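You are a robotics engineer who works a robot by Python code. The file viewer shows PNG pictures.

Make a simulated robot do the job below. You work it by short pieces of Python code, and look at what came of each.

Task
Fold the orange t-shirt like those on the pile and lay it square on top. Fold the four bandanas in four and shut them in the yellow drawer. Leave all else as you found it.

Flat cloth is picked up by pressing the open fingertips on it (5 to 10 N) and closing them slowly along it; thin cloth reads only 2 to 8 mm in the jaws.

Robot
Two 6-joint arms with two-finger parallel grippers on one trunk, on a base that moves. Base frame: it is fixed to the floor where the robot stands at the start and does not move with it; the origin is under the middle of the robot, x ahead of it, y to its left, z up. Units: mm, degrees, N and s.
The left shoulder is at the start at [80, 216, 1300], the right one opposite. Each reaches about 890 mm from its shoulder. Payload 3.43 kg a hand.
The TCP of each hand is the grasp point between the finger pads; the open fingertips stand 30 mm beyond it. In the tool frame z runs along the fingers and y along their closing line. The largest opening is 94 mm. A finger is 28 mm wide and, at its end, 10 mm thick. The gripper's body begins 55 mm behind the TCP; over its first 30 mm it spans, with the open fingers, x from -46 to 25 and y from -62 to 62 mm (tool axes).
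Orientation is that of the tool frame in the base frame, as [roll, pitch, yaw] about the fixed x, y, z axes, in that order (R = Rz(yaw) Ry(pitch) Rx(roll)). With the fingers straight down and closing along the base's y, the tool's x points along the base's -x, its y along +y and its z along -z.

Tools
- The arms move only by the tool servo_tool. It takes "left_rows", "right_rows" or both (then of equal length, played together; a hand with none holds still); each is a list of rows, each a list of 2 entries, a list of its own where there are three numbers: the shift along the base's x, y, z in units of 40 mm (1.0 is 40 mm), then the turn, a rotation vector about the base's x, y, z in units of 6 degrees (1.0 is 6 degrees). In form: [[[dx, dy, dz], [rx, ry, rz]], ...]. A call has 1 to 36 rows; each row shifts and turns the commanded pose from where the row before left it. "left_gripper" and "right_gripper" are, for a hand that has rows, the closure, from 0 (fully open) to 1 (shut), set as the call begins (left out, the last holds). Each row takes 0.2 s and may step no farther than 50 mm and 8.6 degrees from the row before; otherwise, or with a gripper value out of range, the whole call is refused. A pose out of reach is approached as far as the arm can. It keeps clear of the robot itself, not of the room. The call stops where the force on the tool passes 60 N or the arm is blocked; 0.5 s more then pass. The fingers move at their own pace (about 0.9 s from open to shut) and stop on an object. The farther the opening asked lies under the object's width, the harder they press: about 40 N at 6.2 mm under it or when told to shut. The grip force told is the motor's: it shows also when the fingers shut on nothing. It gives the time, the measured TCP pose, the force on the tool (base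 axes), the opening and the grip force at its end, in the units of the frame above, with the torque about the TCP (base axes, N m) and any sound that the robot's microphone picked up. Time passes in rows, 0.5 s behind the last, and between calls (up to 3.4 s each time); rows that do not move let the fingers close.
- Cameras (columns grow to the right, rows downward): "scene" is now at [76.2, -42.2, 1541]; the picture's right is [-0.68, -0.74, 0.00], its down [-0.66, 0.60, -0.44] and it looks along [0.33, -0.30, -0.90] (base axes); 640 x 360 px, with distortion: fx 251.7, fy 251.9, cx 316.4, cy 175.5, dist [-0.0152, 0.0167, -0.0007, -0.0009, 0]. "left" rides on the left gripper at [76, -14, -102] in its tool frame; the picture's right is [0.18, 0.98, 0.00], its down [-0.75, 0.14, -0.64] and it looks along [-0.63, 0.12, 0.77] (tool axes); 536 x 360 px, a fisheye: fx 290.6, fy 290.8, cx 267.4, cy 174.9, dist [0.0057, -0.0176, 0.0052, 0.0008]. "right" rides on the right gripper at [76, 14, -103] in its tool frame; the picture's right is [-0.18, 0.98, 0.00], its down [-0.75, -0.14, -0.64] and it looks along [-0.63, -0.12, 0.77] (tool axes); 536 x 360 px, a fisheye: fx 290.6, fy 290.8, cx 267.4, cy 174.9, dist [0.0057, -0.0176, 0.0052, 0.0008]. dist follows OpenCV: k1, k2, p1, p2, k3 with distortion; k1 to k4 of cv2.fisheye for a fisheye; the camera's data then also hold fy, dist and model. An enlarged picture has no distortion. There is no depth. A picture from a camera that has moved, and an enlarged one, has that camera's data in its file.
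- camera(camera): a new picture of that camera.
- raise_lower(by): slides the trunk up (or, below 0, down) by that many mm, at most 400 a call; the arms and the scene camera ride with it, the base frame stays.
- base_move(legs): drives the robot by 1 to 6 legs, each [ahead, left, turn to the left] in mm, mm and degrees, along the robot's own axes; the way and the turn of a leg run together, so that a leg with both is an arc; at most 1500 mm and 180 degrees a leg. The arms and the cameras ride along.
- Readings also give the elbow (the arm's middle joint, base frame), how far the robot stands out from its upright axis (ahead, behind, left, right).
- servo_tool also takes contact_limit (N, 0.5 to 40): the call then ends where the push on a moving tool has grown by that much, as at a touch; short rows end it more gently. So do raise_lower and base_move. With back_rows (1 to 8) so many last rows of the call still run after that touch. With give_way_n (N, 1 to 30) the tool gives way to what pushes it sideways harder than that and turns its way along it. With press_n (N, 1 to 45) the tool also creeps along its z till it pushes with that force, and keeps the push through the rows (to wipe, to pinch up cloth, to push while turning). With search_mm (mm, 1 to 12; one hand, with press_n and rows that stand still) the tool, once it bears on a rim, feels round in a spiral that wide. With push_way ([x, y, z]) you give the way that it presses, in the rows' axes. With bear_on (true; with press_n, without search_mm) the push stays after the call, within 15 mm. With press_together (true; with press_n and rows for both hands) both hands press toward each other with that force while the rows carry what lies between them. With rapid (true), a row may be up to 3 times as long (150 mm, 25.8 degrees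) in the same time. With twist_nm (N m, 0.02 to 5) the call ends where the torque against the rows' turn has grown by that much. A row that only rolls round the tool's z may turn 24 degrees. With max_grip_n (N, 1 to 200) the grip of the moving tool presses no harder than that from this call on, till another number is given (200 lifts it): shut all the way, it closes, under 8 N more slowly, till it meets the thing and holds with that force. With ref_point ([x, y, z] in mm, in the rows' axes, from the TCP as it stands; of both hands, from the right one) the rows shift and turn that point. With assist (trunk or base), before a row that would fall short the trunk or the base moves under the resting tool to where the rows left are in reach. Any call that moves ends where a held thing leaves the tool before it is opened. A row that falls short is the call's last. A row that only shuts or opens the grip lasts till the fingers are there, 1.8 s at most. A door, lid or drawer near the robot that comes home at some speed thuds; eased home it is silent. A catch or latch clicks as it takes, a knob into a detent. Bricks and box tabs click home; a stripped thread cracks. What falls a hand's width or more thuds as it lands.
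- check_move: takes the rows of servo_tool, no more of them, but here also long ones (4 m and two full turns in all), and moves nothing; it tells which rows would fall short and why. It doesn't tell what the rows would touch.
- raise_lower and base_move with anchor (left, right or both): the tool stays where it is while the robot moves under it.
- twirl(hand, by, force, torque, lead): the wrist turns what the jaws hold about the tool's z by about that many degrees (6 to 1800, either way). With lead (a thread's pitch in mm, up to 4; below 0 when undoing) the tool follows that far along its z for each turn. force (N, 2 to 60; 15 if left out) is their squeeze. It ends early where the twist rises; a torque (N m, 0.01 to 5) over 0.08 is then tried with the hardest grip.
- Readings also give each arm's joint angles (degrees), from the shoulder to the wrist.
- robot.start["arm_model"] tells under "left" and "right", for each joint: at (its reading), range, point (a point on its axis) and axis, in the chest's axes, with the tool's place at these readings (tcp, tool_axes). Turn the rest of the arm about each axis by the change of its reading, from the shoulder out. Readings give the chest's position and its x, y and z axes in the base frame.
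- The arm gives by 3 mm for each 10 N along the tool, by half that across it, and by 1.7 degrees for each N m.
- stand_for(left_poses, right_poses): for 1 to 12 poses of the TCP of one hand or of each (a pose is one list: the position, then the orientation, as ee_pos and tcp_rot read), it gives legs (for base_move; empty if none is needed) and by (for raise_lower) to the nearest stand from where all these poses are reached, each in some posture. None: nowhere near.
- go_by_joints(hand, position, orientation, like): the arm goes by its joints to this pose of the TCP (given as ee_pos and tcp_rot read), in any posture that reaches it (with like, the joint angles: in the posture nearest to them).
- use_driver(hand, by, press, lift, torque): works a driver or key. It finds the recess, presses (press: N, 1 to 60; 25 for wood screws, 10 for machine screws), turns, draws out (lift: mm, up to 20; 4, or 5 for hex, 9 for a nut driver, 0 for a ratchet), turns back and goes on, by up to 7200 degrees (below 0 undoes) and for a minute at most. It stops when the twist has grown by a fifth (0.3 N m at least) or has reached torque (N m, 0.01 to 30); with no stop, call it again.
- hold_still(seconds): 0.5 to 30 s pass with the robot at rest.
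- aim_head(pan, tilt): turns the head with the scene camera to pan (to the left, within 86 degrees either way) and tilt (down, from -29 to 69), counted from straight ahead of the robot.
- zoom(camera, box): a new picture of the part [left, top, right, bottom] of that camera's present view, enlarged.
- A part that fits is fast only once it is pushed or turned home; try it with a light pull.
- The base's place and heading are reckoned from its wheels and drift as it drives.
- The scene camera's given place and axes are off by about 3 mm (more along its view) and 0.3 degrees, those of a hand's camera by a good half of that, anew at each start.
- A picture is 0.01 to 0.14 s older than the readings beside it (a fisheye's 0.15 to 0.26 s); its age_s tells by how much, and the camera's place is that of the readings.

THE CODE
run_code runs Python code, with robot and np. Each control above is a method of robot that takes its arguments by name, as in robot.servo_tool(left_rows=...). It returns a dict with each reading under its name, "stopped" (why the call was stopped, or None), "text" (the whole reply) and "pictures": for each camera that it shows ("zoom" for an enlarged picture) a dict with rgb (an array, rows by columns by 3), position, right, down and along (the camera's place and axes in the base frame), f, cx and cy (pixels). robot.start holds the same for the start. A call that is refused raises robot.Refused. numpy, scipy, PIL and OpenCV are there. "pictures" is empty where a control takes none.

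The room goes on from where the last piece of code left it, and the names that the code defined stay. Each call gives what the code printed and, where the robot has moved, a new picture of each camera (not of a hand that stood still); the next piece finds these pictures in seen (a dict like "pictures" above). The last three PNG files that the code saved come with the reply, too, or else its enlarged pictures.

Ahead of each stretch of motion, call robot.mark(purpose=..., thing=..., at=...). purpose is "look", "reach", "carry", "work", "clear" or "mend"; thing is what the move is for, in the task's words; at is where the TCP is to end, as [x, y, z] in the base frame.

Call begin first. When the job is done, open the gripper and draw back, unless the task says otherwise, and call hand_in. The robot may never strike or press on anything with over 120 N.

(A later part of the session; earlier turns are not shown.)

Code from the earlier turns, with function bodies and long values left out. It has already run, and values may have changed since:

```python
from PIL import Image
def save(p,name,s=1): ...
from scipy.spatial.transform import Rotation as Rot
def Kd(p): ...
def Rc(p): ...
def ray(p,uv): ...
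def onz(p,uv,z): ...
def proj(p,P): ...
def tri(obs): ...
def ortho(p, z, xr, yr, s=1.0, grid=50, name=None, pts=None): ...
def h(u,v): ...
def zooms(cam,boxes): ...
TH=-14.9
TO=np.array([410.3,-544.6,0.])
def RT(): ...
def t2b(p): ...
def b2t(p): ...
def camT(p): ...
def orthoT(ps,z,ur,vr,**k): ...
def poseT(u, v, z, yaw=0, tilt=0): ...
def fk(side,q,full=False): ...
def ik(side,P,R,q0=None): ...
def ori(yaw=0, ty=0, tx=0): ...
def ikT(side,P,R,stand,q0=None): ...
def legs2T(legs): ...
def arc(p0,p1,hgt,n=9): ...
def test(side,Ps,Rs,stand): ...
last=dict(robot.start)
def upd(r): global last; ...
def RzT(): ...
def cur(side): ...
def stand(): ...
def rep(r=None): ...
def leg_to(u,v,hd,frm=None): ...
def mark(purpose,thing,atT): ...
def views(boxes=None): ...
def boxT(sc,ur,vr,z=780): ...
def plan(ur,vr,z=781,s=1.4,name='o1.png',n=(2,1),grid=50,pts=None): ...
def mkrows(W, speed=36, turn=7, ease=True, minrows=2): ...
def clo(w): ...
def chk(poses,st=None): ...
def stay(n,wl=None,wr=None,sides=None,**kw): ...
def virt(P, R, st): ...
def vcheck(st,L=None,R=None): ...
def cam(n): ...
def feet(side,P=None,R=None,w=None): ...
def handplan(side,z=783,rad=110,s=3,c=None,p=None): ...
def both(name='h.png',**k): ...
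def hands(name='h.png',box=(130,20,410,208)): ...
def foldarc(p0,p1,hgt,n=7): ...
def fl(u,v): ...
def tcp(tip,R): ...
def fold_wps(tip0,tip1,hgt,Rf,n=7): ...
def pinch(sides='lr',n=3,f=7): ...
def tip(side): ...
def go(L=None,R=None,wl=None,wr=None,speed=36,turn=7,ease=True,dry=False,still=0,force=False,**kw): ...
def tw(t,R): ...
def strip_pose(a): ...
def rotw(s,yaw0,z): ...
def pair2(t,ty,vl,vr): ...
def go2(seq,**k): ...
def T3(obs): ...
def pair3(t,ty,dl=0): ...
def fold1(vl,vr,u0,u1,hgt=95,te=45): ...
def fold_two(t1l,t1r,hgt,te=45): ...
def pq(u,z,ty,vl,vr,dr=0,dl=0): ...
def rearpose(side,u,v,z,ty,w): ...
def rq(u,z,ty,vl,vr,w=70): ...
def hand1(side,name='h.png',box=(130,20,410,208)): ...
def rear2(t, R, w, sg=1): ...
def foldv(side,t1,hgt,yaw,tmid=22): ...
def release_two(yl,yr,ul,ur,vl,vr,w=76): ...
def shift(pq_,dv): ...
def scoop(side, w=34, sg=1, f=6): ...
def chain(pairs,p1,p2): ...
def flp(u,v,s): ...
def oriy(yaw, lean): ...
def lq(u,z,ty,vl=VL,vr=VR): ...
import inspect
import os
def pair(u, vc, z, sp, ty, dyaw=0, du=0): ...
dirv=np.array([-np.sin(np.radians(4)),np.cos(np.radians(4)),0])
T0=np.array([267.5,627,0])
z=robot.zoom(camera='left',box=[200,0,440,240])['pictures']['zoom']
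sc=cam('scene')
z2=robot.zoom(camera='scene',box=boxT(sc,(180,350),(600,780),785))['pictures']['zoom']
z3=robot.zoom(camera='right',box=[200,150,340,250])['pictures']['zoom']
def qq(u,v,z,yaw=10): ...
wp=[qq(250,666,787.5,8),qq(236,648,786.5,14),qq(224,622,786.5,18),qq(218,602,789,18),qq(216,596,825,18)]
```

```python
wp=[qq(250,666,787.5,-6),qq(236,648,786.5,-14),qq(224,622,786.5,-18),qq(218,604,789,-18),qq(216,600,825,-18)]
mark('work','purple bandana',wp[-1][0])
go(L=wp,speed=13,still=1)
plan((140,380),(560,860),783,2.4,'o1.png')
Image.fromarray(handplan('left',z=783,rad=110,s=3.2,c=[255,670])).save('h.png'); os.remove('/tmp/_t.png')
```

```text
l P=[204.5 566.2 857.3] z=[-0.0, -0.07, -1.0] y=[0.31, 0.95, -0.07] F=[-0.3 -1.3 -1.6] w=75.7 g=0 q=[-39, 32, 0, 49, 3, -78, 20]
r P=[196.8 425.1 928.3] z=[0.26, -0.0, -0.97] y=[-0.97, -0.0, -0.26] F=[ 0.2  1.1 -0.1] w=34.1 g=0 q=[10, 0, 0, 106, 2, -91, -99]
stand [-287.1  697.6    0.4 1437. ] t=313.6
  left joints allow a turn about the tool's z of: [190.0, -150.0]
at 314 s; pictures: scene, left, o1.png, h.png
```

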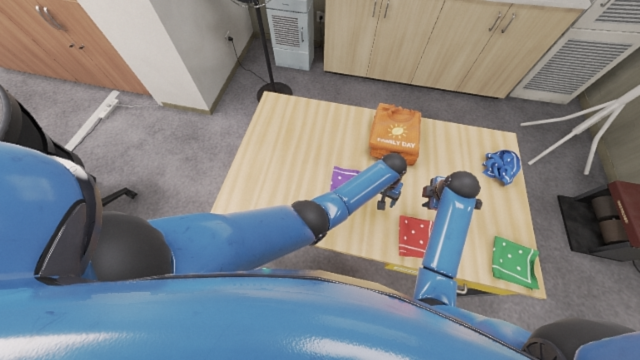

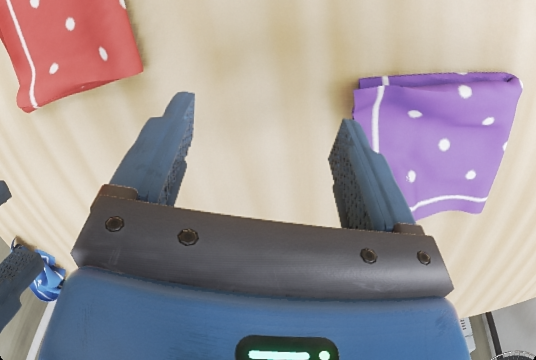

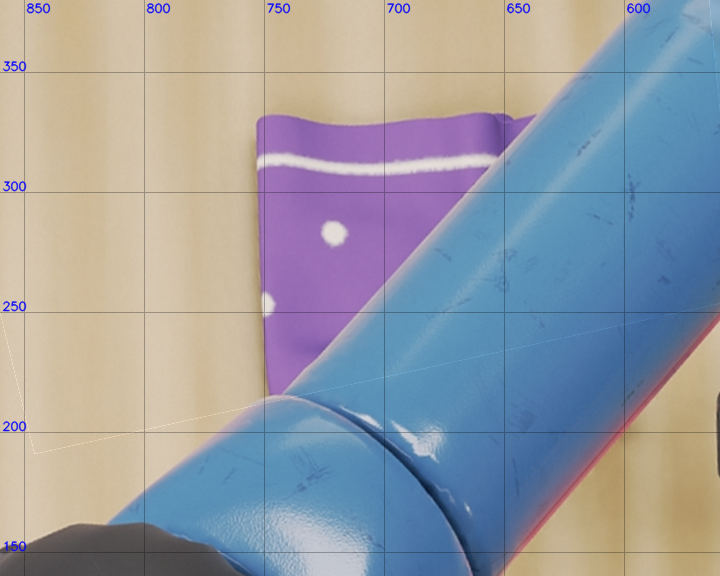

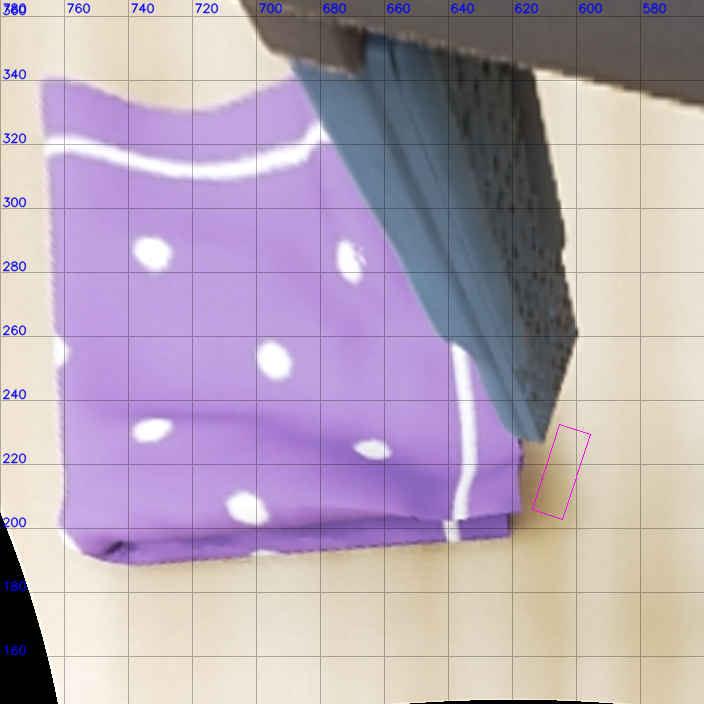

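```python
sc=cam('scene')
zb0=robot.zoom(camera='scene',box=[455,138,549,191])['pictures']['zoom']; Image.fromarray(zb0['rgb']).resize((1280,720),Image.LANCZOS).save('a.png')
print({k:last[k] for k in last if k not in('pictures','text')})
```

```text
{'stopped': None, 'time_s': 313.6, 'left_ee_pos': [753.5, -50.0, 857.3], 'left_tcp_rot': [-176.1, 1.0, 147.1], 'left_wrist_force': [-0.6, -1.2, -1.6], 'left_torque': [0.04, -0.03, 0.0], 'left_width': 75.7, 'left_grasp_force': 0.1, 'left_joint angles': [-39.2, 32.1, 0.0, 48.6, 3.4, -78.4, 20.2], 'left_elbow': [576.0, 212.0, 1150.0], 'right_ee_pos': [709.8, -184.4, 928.3], 'right_tcp_rot': [-165.0, -0.1, -104.9], 'right_wrist_force': [0.5, 1.0, -0.1], 'right_torque': [-0.12, 0.16, 0.14], 'right_width': 34.1, 'right_grasp_force': 0.1, 'right_joint angles': [9.7, 0.3, 0.0, 105.7, 2.3, -91.2, -98.9], 'right_elbow': [371.0, -41.0, 1075.0], 'trunk travel left (down, up)': [-769.0, 71.0], 'robot x, y, heading': [311.3, 203.1, -14.4], 'stands out': [550.0, 410.0, 360.0, 380.0], 'chest position': [312.2, 203.4, 1437.0], 'chest axes': [[0.9681, -0.2505, -0.0003], [0.2505, 0.9681, 0.0002], [0.0003, -0.0002, 1.0]], 'head pan, tilt': [12.0, 62.0], 'arm_model': {'left': {'at': [-38.75, 8.47, 0.0, 105.17, 0.0, -113.7, 38.81], 'range': [[-107.0, 107.0], [-66.0, 124.0], [0.0, 0.0], [2.0, 147.0], [-164.0, 164.0], [-115.0, 115.0], [-172.0, 172.0]], 'point': [[79.7, 215.8, 102.1], [79.8, 215.8, 0.2], [92.3, 205.7, -107.3], [150.0, 159.4, -352.8], [234.1, 91.9, -346.0], [388.4, -32.0, -259.3], [388.4, -31.9, -329.3]], 'axis': [[-0.0002, 0.0001, 1.0], [-0.626, -0.7799, 0.0], [0.0, 0.0, 0.0], [-0.626, -0.7799, 0.0], [-0.7143, 0.5734, -0.4012], [-0.6259, -0.7799, -0.0001], [0.0006, -0.0005, 1.0]], 'slides': [False, False, False, False, False, False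, False], 'tcp': [388.3, -31.8, -464.3], 'tool_axes': [[-1.0, -0.0011, 0.0006], [-0.0011, 1.0, 0.0005], [-0.0006, 0.0005, -1.0]]}, 'right': {'at': [36.27, 17.12, 0.0, 97.26, 0.0, -114.39, -36.29], 'range': [[-107.0, 107.0], [-66.0, 124.0], [0.0, 0.0], [2.0, 147.0], [-164.0, 164.0], [-115.0, 115.0], [-172.0, 172.0]], 'point': [[79.7, -215.5, 102.1], [79.8, -215.5, 0.2], [105.6, -234.4, -103.7], [194.3, -299.6, -335.2], [281.3, -363.4, -327.0], [439.8, -479.7, -237.8], [439.8, -479.7, -307.8]], 'axis': [[0.0002, -0.0001, -1.0], [-0.5916, -0.8062, 0.0], [0.0, 0.0, 0.0], [-0.5916, -0.8062, 0.0], [0.7343, -0.5388, 0.4129], [-0.5916, -0.8062, 0.0], [0.0, -0.0001, -1.0]], 'slides': [False, False, False, False, False, False, False], 'tcp': [439.9, -479.7, -442.8], 'tool_axes': [[-1.0, -0.0004, 0.0], [-0.0004, 1.0, -0.0001], [0.0, -0.0001, -1.0]]}}, "left joints allow a turn about the tool's z of": [190.0, -150.0], "right joints allow a turn about the tool's z of": [270.0, -70.0], 'left_mean force': [1.96, -1.23, -1.99], 'right_mean force': [0.88, 1.05, -0.23], 'left hand out of reach, approached as far as the arm can': "row 2 (row 2: the arm would meet the robot's body; short by 5.0 mm and 0.0 degrees)"}
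at 314 s; pictures: a.png
```

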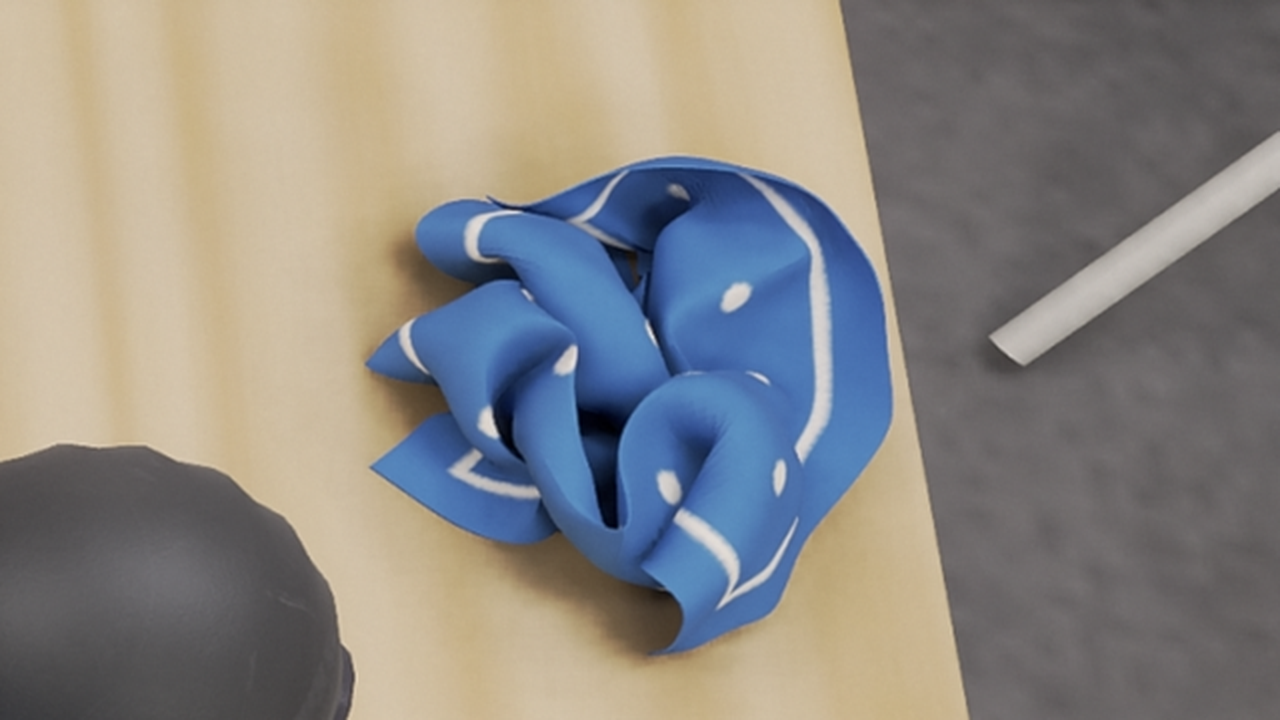

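```python
for st in[(-185,325,0,1250),(-185,325,0,1300),(-190,335,-12,1300),(-190,335,-12,1340),(-200,340,-20,1340)]:
    print(st)
    print(vcheck(st,L=[tw([350,300,900],ori(-90,15)),tw([433,162,780],ori(-90,0,0))],R=[tw([300,60,900],ori(90,15)),tw([383,88,783],ori(90)),tw([290,20,800],ori(90))][:2]))
```

```text
(-185, 325, 0, 1250)
left hand would fall short: row 1, 2 (row 1: joint 5 at its end (1 is at the shoulder); short by 29.0 mm and 7.0 degrees; the last pose is in reach with the trunk moved by -50.0 mm; with assist the robot looks for a place from which the rows are in reach)
right hand would fall short: row 1, 2 (row 1: joint 5 at its end (1 is at the shoulder); short by 54.0 mm and 0.0 degrees; another posture of the arm reaches the last pose; with assist the robot looks for a place from which the rows are in reach)
(-185, 325, 0, 1300)
left hand would fall short: row 2 (row 2: the arm is stretched; short by 29.0 mm and 2.0 degrees; the last pose is in reach with the trunk moved by -100.0 mm; with assist the robot looks for a place from which the rows are in reach)
right hand would fall short: row 1 (row 1: joint 5 at its end (1 is at the shoulder); short by 5.0 mm and 0.0 degrees; another posture of the arm reaches the last pose; with assist the robot looks for a place from which the rows are in reach)
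(-190, 335, -12, 1300)
every row is in reach
(-190, 335, -12, 1340)
left hand would fall short: row 2 (row 2: the arm is stretched; short by 14.0 mm and 1.0 degrees; the last pose is in reach with the trunk moved by -50.0 mm; with assist the robot looks for a place from which the rows are in reach)
(-200, 340, -20, 1340)
every row is in reach
at 314 s; pictures: scene
```

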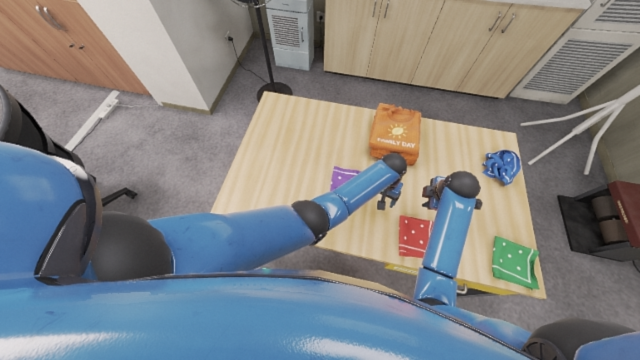

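```python
st=(-212,345,-20,1320)
print(vcheck(st,L=[tw([330,270,890],ori(-100,12,-8)),tw([433,162,780],ori(-90,0,0))],R=[tw([310,70,890],ori(80,12)),tw([383,88,783],ori(90))]))
Lr=virt(*tw([330,270,890],ori(-100,12,-8)),st); Rr=virt(*tw([310,70,890],ori(80,12)),st)
print(Lr[0],Rr[0])
mark('reach','blue bandana',tw([310,70,890],ori(80,12))[0])
go(L=[(cur('left')[0]+[10,70,70],ori(-45,8,-4)),Lr],R=[((cur('right')[0]+Rr[0])/2,Rr[1]),Rr],wl=40,wr=40,speed=40,turn=8)
plan((140,380),(560,860),783,2.4,'o1.png')
```

```text
every row is in reach
[ 239.8  817.8 1036.1] [ 292.1  619.6 1036.3]
l P=[ 239.5  817.3 1035.8] z=[0.24, -0.06, -0.97] y=[0.95, 0.2, 0.22] F=[1.5 0.2 0.2] w=39.7 g=0 q=[-12, 14, 0, 109, 0, -109, -67]
r P=[ 292.1  618.6 1036.2] z=[0.2, 0.08, -0.98] y=[-0.96, -0.17, -0.21] F=[0.5 1.4 0.6] w=40.2 g=0 q=[-14, 23, 0, 95, 1, -106, -85]
stand [-287.3  697.8    0.4 1437. ] t=316.8
  left joints allow a turn about the tool's z of: [100.0, -230.0] | right joints allow a turn about the tool's z of: [250.0, -80.0]
at 317 s; pictures: scene, right, left, o1.png
```

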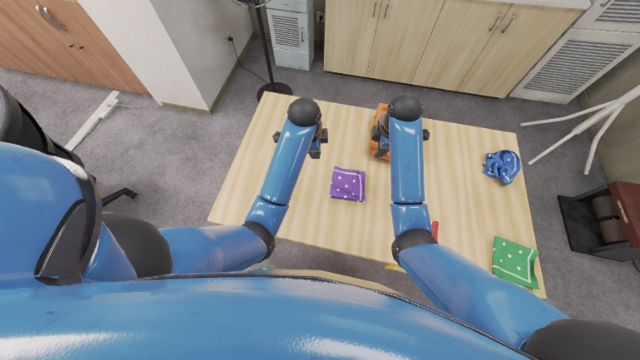

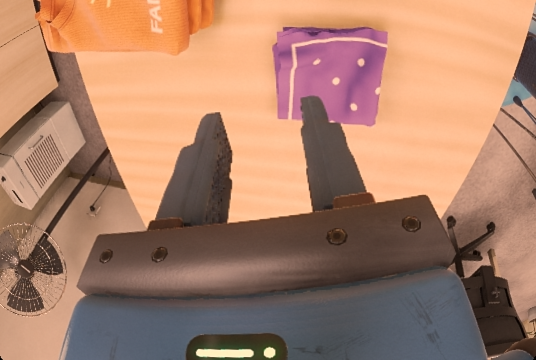

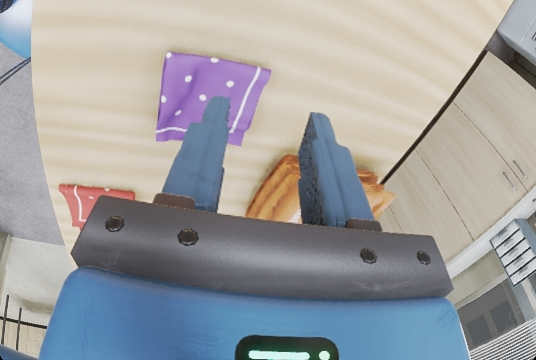

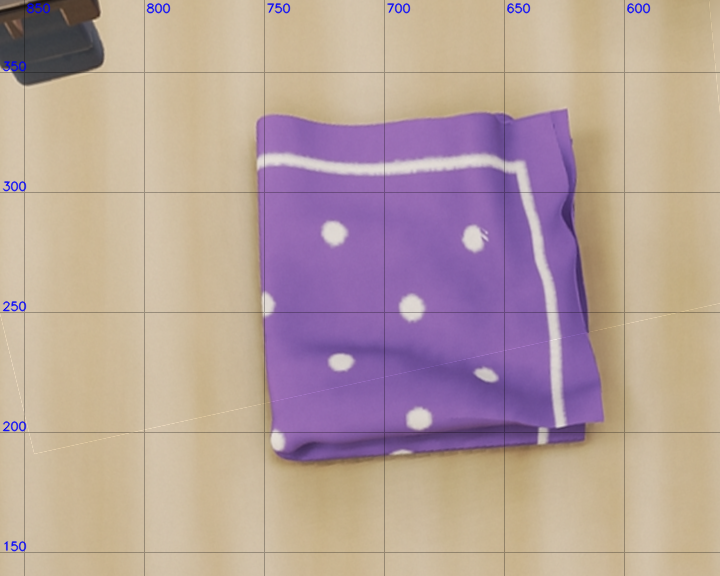

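```python
r=upd(robot.base_move(legs=[leg_to(-212,345,-20)])); rep(r)
if not r['stopped']:
    r=upd(robot.raise_lower(by=-117)); rep(r)
sc=cam('scene')
print(boxT(sc,(360,560),(0,200),800))
```

```text
l P=[ 325.9  275.3 1035.9] z=[0.21, -0.14, -0.97] y=[0.96, -0.14, 0.22] F=[-1.6  2.4  0. ] w=39.7 g=0 q=[-12, 14, 0, 109, 0, -108, -67]
r P=[ 306.3   71.3 1037.2] z=[0.21, 0.0, -0.98] y=[-0.96, 0.17, -0.21] F=[ 0.6 -0.   0.3] w=40.2 g=0 q=[-14, 23, 0, 95, 1, -106, -85]
stand [-210.5  345.1  -19.7 1437. ] t=319.4
l P=[326.1 272.5 919.4] z=[0.21, -0.14, -0.97] y=[0.96, -0.14, 0.22] F=[-0.5 -0.9  0.2] w=39.7 g=0 q=[-12, 14, 0, 109, 0, -108, -67]
r P=[306.4  68.9 920.6] z=[0.21, 0.0, -0.98] y=[-0.96, 0.17, -0.21] F=[ 1.7  0.2 -0.5] w=40.2 g=0 q=[-14, 23, 0, 95, 1, -106, -85]
stand [-210.8  341.7  -19.7 1320.5] t=321.3
[324, 107, 386, 154]
at 321 s; pictures: scene, right, left
```

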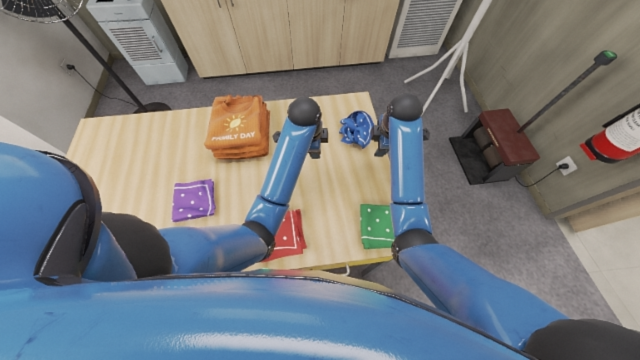

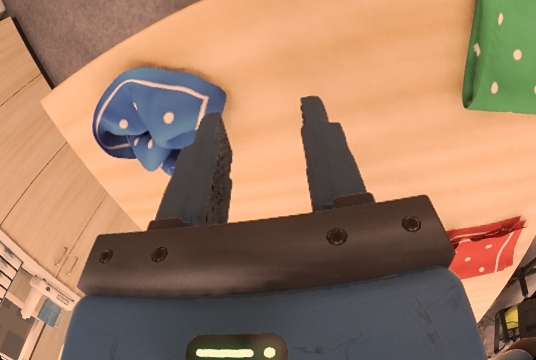

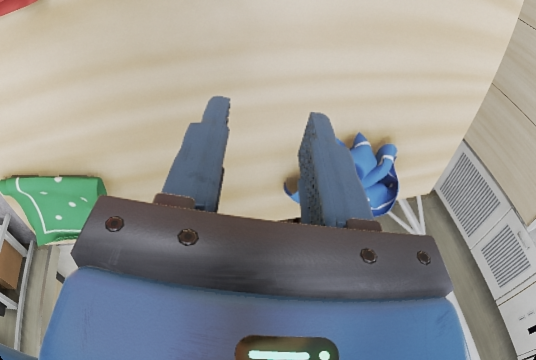

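```python
zb1=robot.zoom(camera='scene',box=[312,104,402,155])['pictures']['zoom']; Image.fromarray(zb1['rgb']).resize((1280,int(1280*zb1['rgb'].shape[0]/zb1['rgb'].shape[1])),Image.LANCZOS).save('a.png')
zbr=robot.zoom(camera='right',box=[85,45,235,195])['pictures']['zoom']; Image.fromarray(zbr['rgb']).resize((1072,1072),Image.LANCZOS).save('b.png')
zbl=robot.zoom(camera='left',box=[275,110,405,240])['pictures']['zoom']; Image.fromarray(zbl['rgb']).resize((1072,1072),Image.LANCZOS).save('c.png')
print(zb1['rgb'].shape,zbr['rgb'].shape,zb0['rgb'].shape)
```

```text
(358, 640, 3) (536, 536, 3) (358, 640, 3)
at 321 s; pictures: a.png, b.png, c.png
```

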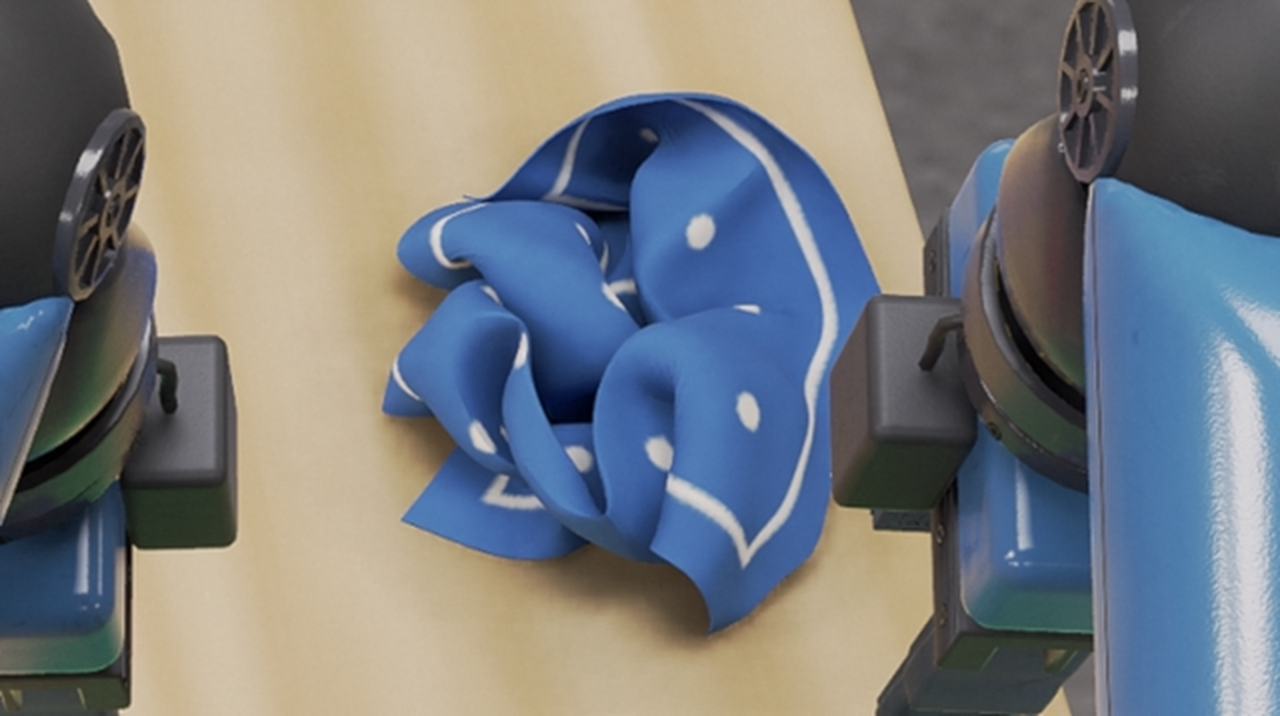

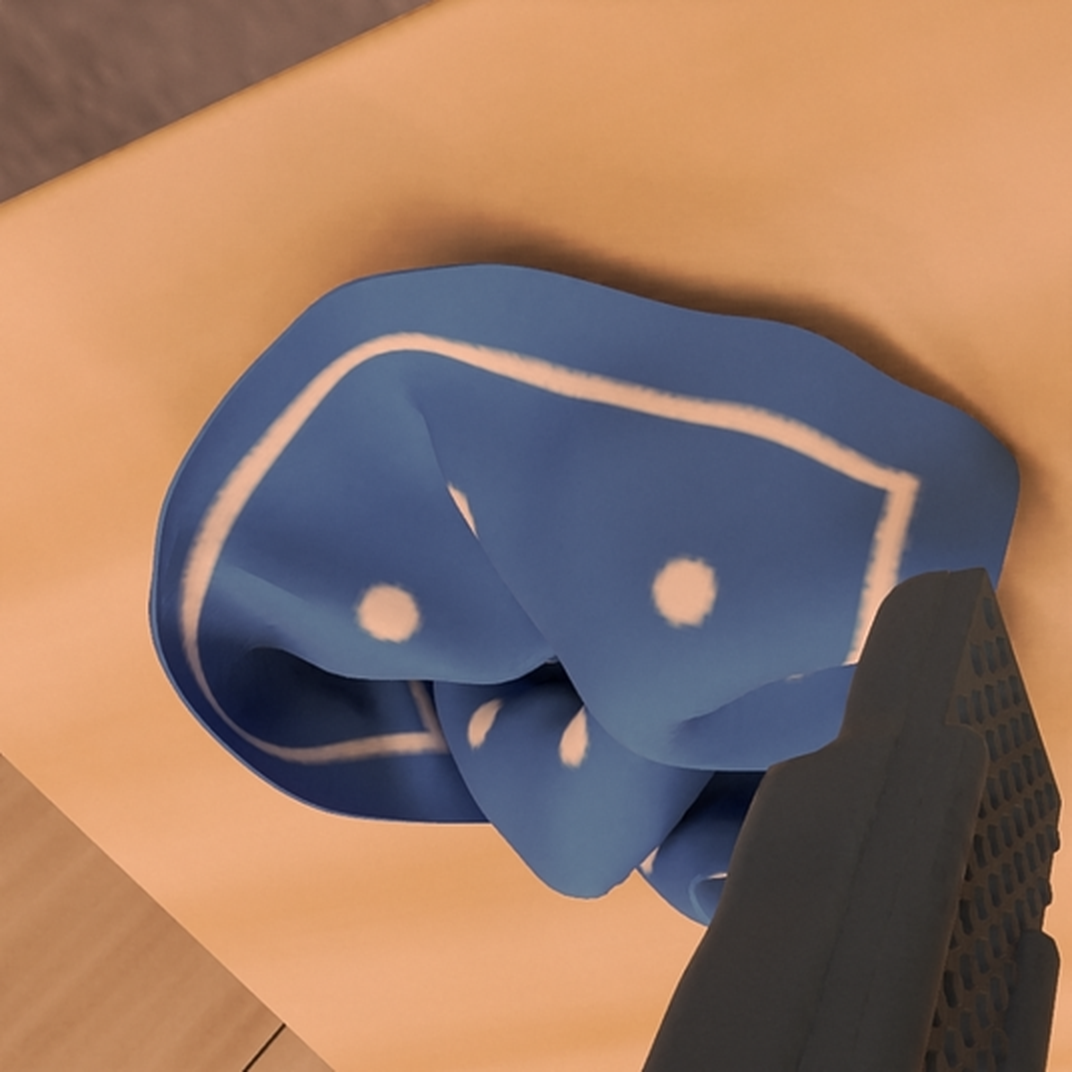

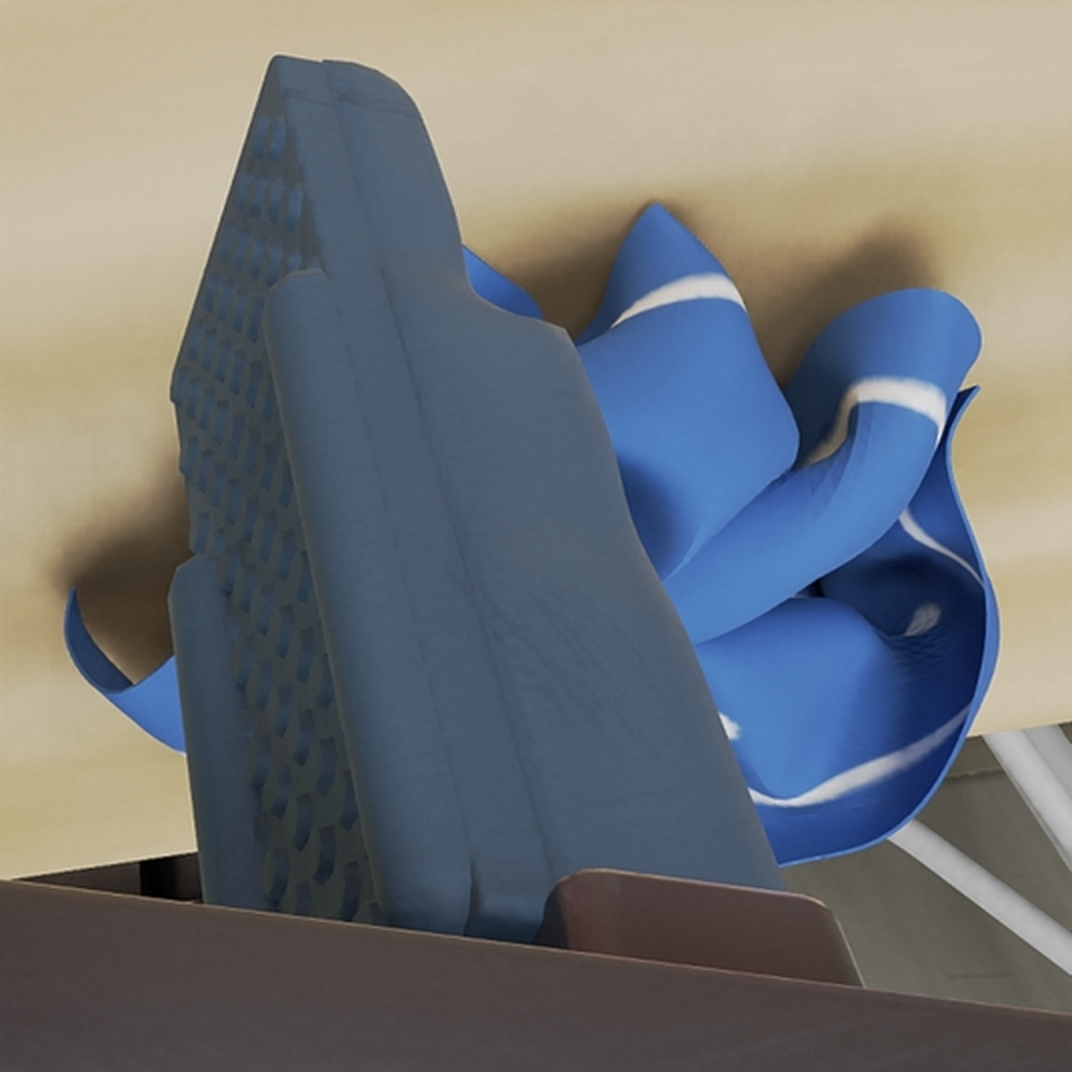

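```python
H=lambda x,y:((x-.5)/2,(y-.5)/2)
H0=lambda x,y:((x-.5)/2,(y-.5)*358/720)
print('C tip'); T3([(zb1,H(710,632)),(zbl,H(73,586))]); T3([(zb1,H(710,632)),(zb0,H0(650,655))])
print('C white'); T3([(zb1,H(746,564)),(zbr,H(912,480))]); T3([(zb1,H(746,564)),(zb0,H0(721,606))])
print('dot1'); T3([(zb1,H(748,411)),(zbr,H(685,592))]); T3([(zb1,H(748,411)),(zb0,H0(780,477))])
print('dot2'); T3([(zb1,H(700,231)),(zbr,H(388,612))]); T3([(zb1,H(700,231)),(zb0,H0(736,297))])
print('edge kink'); T3([(zb1,H(652,549)),(zb0,H0(643,567))])
print('white end'); T3([(zb1,H(670,483)),(zb0,H0(678,514))])
print('D'); T3([(zb1,H(402,519)),(zb0,H0(370,467))])
print('D white'); T3([(zb1,H(485,499)),(zb0,H0(451,471))])
print('pleat tip'); T3([(zb1,H(383,413)),(zbl,H(655,202))]); T3([(zb1,H(383,413)),(zb0,H0(365,365))])
print('E'); T3([(zb1,H(465,196)),(zbl,H(976,386))])
```

```text
C tip
[386.8  81.3 774.7] [0.0, 0.0]
[381.5  84.2 784.4] [0.8, 0.8]
C white
[389.9  76.3 805.1] [2.4, 2.4]
[389.2  76.1 804. ] [1.2, 1.2]
dot1
[418.1  73.6 832.2] [1.9, 1.9]
[418.1  73.6 830.8] [1.1, 1.1]
dot2
[486.4  69.1 820.8] [1.2, 1.2]
[487.7  68.9 819.2] [1.1, 1.1]
edge kink
[392.6 101.5 811. ] [1.4, 1.4]
white end
[407.9  94.4 817.9] [1.5, 1.5]
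D
[429.2 158.4 783.8] [1.0, 1.0]
D white
[432.6 135.  784.2] [1.1, 1.1]
pleat tip
[472.7 155.1 773.3] [0.9, 0.9]
[465.  157.4 784.5] [1.4, 1.4]
E
[532.6 122.5 790.1] [1.1, 1.1]
at 321 s; pictures: none, as the robot has not moved
```

```python
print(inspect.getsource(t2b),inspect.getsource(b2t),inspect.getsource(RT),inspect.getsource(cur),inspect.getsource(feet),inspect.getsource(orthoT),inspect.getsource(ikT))
go(R=[tw([350,76,850],ori(40,8)),tw([384,79,822],ori(0,4)),tw([386,79,785],ori(0,4))],dry=True)
```

```text
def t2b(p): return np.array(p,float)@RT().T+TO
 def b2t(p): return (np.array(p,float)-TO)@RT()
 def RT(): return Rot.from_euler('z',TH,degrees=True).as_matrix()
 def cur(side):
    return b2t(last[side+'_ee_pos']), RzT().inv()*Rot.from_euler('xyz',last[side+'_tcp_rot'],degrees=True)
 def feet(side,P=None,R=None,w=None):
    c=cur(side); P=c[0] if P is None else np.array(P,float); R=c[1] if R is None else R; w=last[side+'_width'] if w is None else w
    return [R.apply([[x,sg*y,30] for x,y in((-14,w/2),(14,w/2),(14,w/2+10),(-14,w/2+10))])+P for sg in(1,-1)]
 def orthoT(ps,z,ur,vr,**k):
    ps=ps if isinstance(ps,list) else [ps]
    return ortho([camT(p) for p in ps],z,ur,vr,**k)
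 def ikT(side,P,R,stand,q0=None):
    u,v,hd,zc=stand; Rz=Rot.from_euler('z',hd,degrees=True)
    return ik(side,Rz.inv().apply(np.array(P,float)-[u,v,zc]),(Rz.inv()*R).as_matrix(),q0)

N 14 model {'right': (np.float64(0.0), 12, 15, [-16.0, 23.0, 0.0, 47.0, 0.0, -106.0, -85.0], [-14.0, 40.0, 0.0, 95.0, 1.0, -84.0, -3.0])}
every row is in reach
at 321 s; pictures: scene
```

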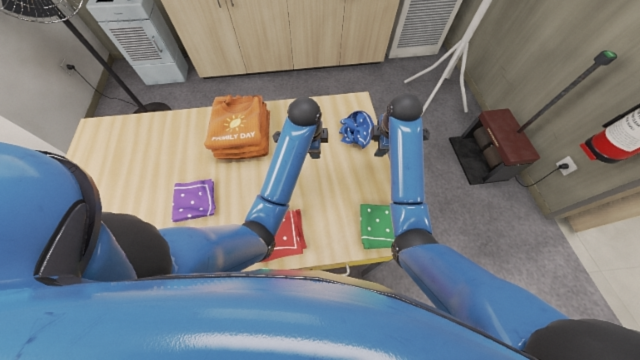

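```python
mark('reach','blue bandana',tcp([386,79,785],ori(0,4)))
go(R=[tw([345,76,850],ori(38,8)),tw([378,79,815],ori(0,4))],wr=62,turn=8)
zr=robot.zoom(camera='right',box=[150,20,390,220])['pictures']['zoom']; Image.fromarray(zr['rgb']).resize((1072,int(1072*zr['rgb'].shape[0]/zr['rgb'].shape[1]))).save('b.png')
Image.fromarray(handplan('right',z=790,rad=70,s=5)).save('h.png'); os.remove('/tmp/_t.png')
```

```text
l P=[326.1 272.6 918.9] z=[0.21, -0.14, -0.97] y=[0.96, -0.14, 0.22] F=[-0.4 -0.8  0.2] w=39.7 g=0 q=[-12, 14, 0, 109, 0, -108, -67]
r P=[375.7  78.8 844.3] z=[0.07, -0.0, -1.0] y=[0.0, 1.0, -0.0] F=[1.1 0.7 0.6] w=62.1 g=0 q=[-16, 38, 0, 58, 0, -91, -3]
stand [-210.9  341.8  -19.7 1320.5] t=324.2
  right joints allow a turn about the tool's z of: [170.0, -160.0]
at 324 s; pictures: scene, right, b.png, h.png
```

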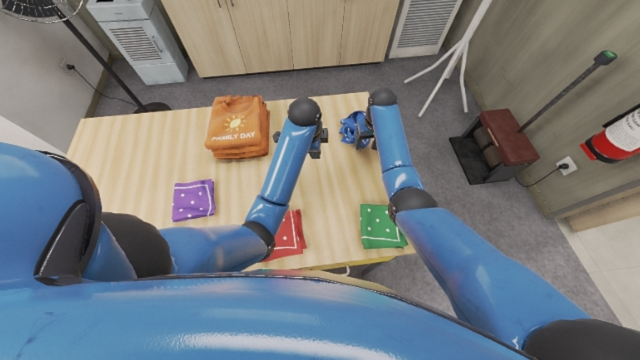

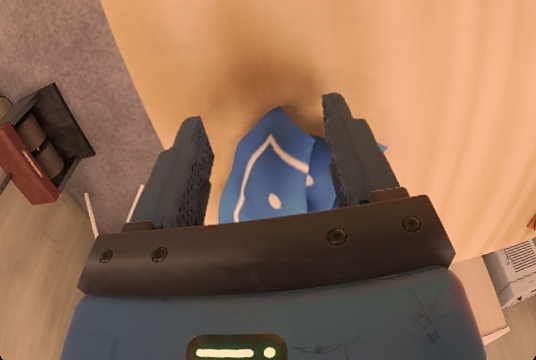

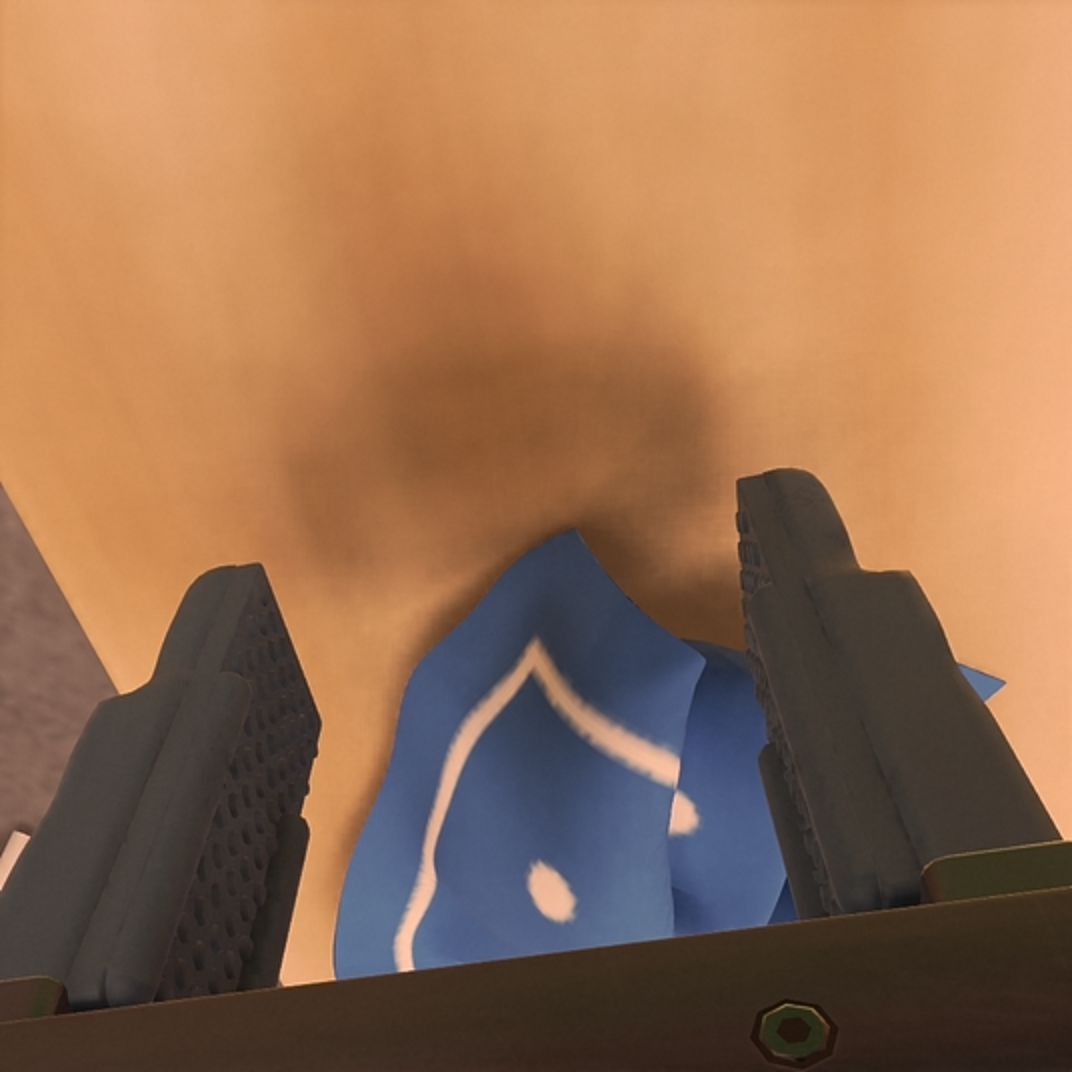

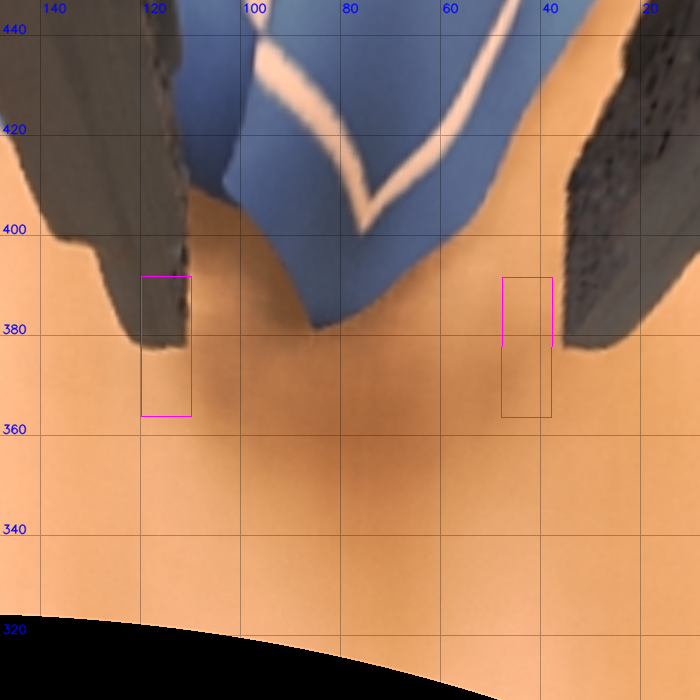

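```python
go(R=[tw([388,79,784],ori(0,3))],speed=14)
stay(6,wr=0,max_grip_n=20)
zr=robot.zoom(camera='right',box=[150,20,390,220])['pictures']['zoom']; Image.fromarray(zr['rgb']).save('b.png')
```

```text
l P=[326.1 272.5 918.8] z=[0.21, -0.14, -0.97] y=[0.96, -0.14, 0.22] F=[-0.5 -0.9  0.2] w=39.7 g=0 q=[-12, 14, 0, 109, 0, -108, -67]
r P=[385.7  78.6 813.7] z=[0.05, 0.0, -1.0] y=[-0.01, 1.0, 0.0] F=[ 0.6 -0.9  0.7] w=62.1 g=0 q=[-16, 42, 0, 45, 0, -84, -4]
stand [-210.7  341.7  -19.7 1320.5] t=325.6
  right joints allow a turn about the tool's z of: [170.0, -160.0]
l P=[326.1 272.5 918.8] z=[0.21, -0.14, -0.97] y=[0.96, -0.14, 0.22] F=[-0.5 -0.9  0.1] w=39.7 g=0 q=[-12, 14, 0, 109, 0, -108, -67]
r P=[386.3  79.2 813.9] z=[0.05, 0.0, -1.0] y=[-0.01, 1.0, 0.0] F=[ 0.2 -0.4  0.2] w=6.1 g=22 q=[-16, 42, 0, 44, 0, -83, -4]
stand [-210.7  341.6  -19.7 1320.5] t=329.6
  right joints allow a turn about the tool's z of: [170.0, -160.0]
at 330 s; pictures: scene, right, b.png
```

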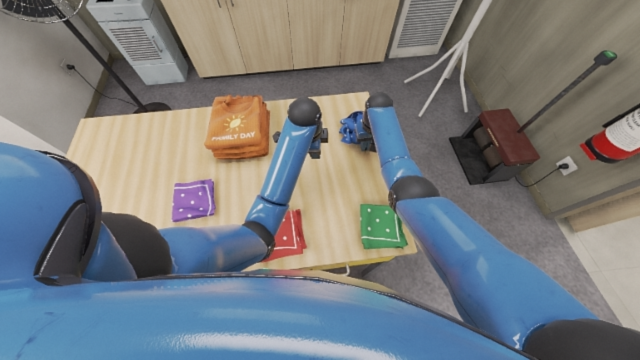

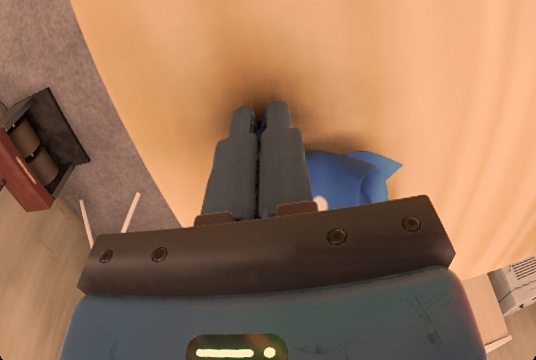

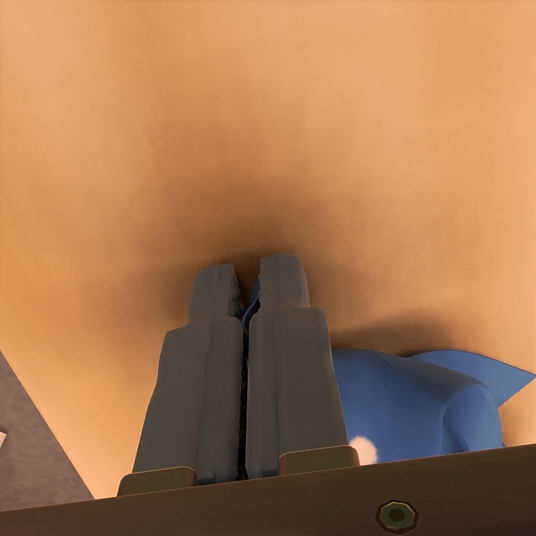

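```python
TH0,TO0=TH,np.array(TO,float).copy()
def frameW():
    global TH,TO
    c=np.array(last['chest position'],float); ax=last['chest axes'][0]
    TH=np.degrees(np.arctan2(ax[1],ax[0])); TO=np.array([c[0],c[1],0])-Rot.from_euler('z',TH,degrees=True).apply([-287,698,0])
def frameT():
    global TH,TO
    TH,TO=TH0,TO0.copy()
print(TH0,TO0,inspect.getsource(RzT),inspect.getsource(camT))
frameW(); THW,TOW=TH,TO.copy(); print(TH,TO,stand(),tip('right'),tip('left'))
Rw=[tw([362,652,840],ori(28,6)),tw([345,660,950],ori(60,18)),tw([310,670,1060],ori(90,32))]
Lw=[(cur('left')[0]+[-5,15,0],cur('left')[1]),(cur('left')[0]+[-15,50,0],ori(-85,18,-5)),tw([225,890,890],ori(-90,22,-10))]
go(L=Lw,R=Rw,dry=True)
```

```text
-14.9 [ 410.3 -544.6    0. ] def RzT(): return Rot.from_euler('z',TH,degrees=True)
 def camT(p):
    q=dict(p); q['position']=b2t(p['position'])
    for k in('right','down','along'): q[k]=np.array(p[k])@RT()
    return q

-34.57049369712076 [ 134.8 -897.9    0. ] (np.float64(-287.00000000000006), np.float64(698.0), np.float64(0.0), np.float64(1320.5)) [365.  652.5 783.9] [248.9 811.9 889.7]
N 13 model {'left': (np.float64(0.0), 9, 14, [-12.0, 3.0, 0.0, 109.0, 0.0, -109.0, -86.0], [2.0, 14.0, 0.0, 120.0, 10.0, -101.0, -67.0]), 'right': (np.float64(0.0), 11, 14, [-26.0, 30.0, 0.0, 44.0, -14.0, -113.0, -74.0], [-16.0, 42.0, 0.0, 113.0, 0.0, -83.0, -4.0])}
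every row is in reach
at 330 s; pictures: scene
```

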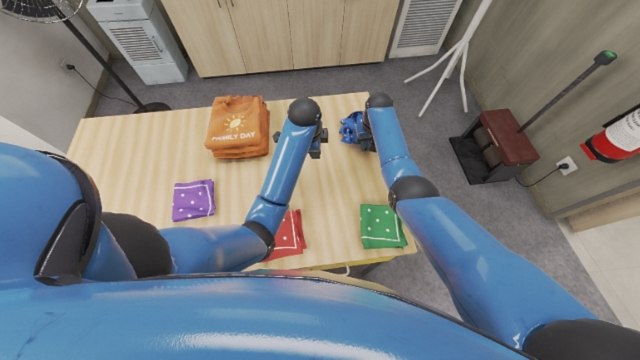

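```python
mark('work','blue bandana',Rw[-1][0]+[0,0,117])
go(L=Lw,R=Rw,speed=34,turn=8)
r=upd(robot.raise_lower(by=117)); rep(r)
sc=cam('scene'); print(boxT(sc,(230,400),(580,780),1000))
```

```text
l P=[213.2 895.9 917.3] z=[0.37, -0.15, -0.92] y=[0.93, 0.07, 0.37] F=[ 1.7 -1.5 -0.2] w=39.7 g=0 q=[2, 4, 0, 120, 10, -102, -86]
r P=[ 294.3  669.7 1085.4] z=[0.53, -0.0, -0.85] y=[-0.85, 0.0, -0.53] F=[ 0.5  2.4 -2.1] w=6.1 g=21 q=[-26, 30, 0, 113, -14, -113, -74]
stand [-287.1  698.1    0.  1320.5] t=333.7
  left joints allow a turn about the tool's z of: [80.0, -250.0] | right joints allow a turn about the tool's z of: [240.0, -90.0]
l P=[ 213.2  896.2 1034.3] z=[0.37, -0.16, -0.91] y=[0.93, 0.06, 0.37] F=[ 0.2 -1.2 -0.9] w=39.7 g=0 q=[3, 4, 0, 120, 10, -102, -87]
r P=[ 294.1  669.7 1201.4] z=[0.53, -0.0, -0.85] y=[-0.85, 0.0, -0.53] F=[-0.9  1.9 -1.2] w=6.1 g=22 q=[-26, 30, 0, 113, -14, -113, -74]
stand [-287.1  698.1    0.  1436.9] t=335.7
[323, 116, 389, 168]
at 336 s; pictures: scene, right, left
```

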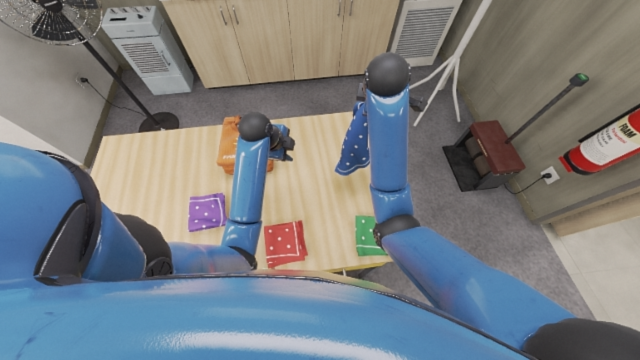

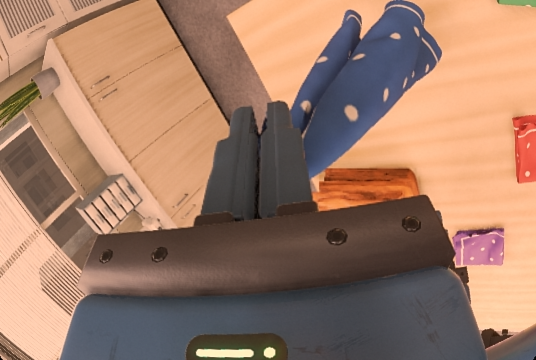

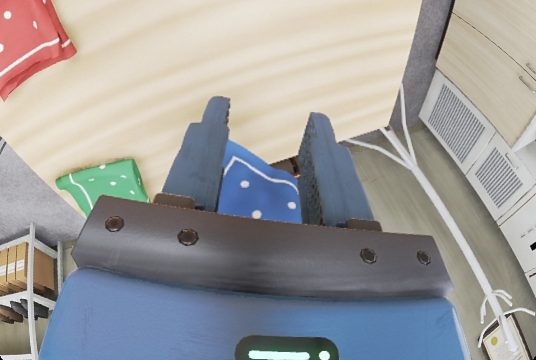

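```python
zs=robot.zoom(camera='scene',box=[275,92,425,182])['pictures']['zoom']; Image.fromarray(zs['rgb']).resize((1280,2*zs['rgb'].shape[0]),Image.LANCZOS).save('a.png')
zr=robot.zoom(camera='right',box=[270,0,460,190])['pictures']['zoom']; Image.fromarray(zr['rgb']).resize((1072,1072),Image.LANCZOS).save('b.png')
zl=robot.zoom(camera='left',box=[205,120,325,240])['pictures']['zoom']; Image.fromarray(zl['rgb']).save('c.png')
print(zs['rgb'].shape)
```

```text
(358, 640, 3)
at 337 s; pictures: a.png, b.png, c.png
```

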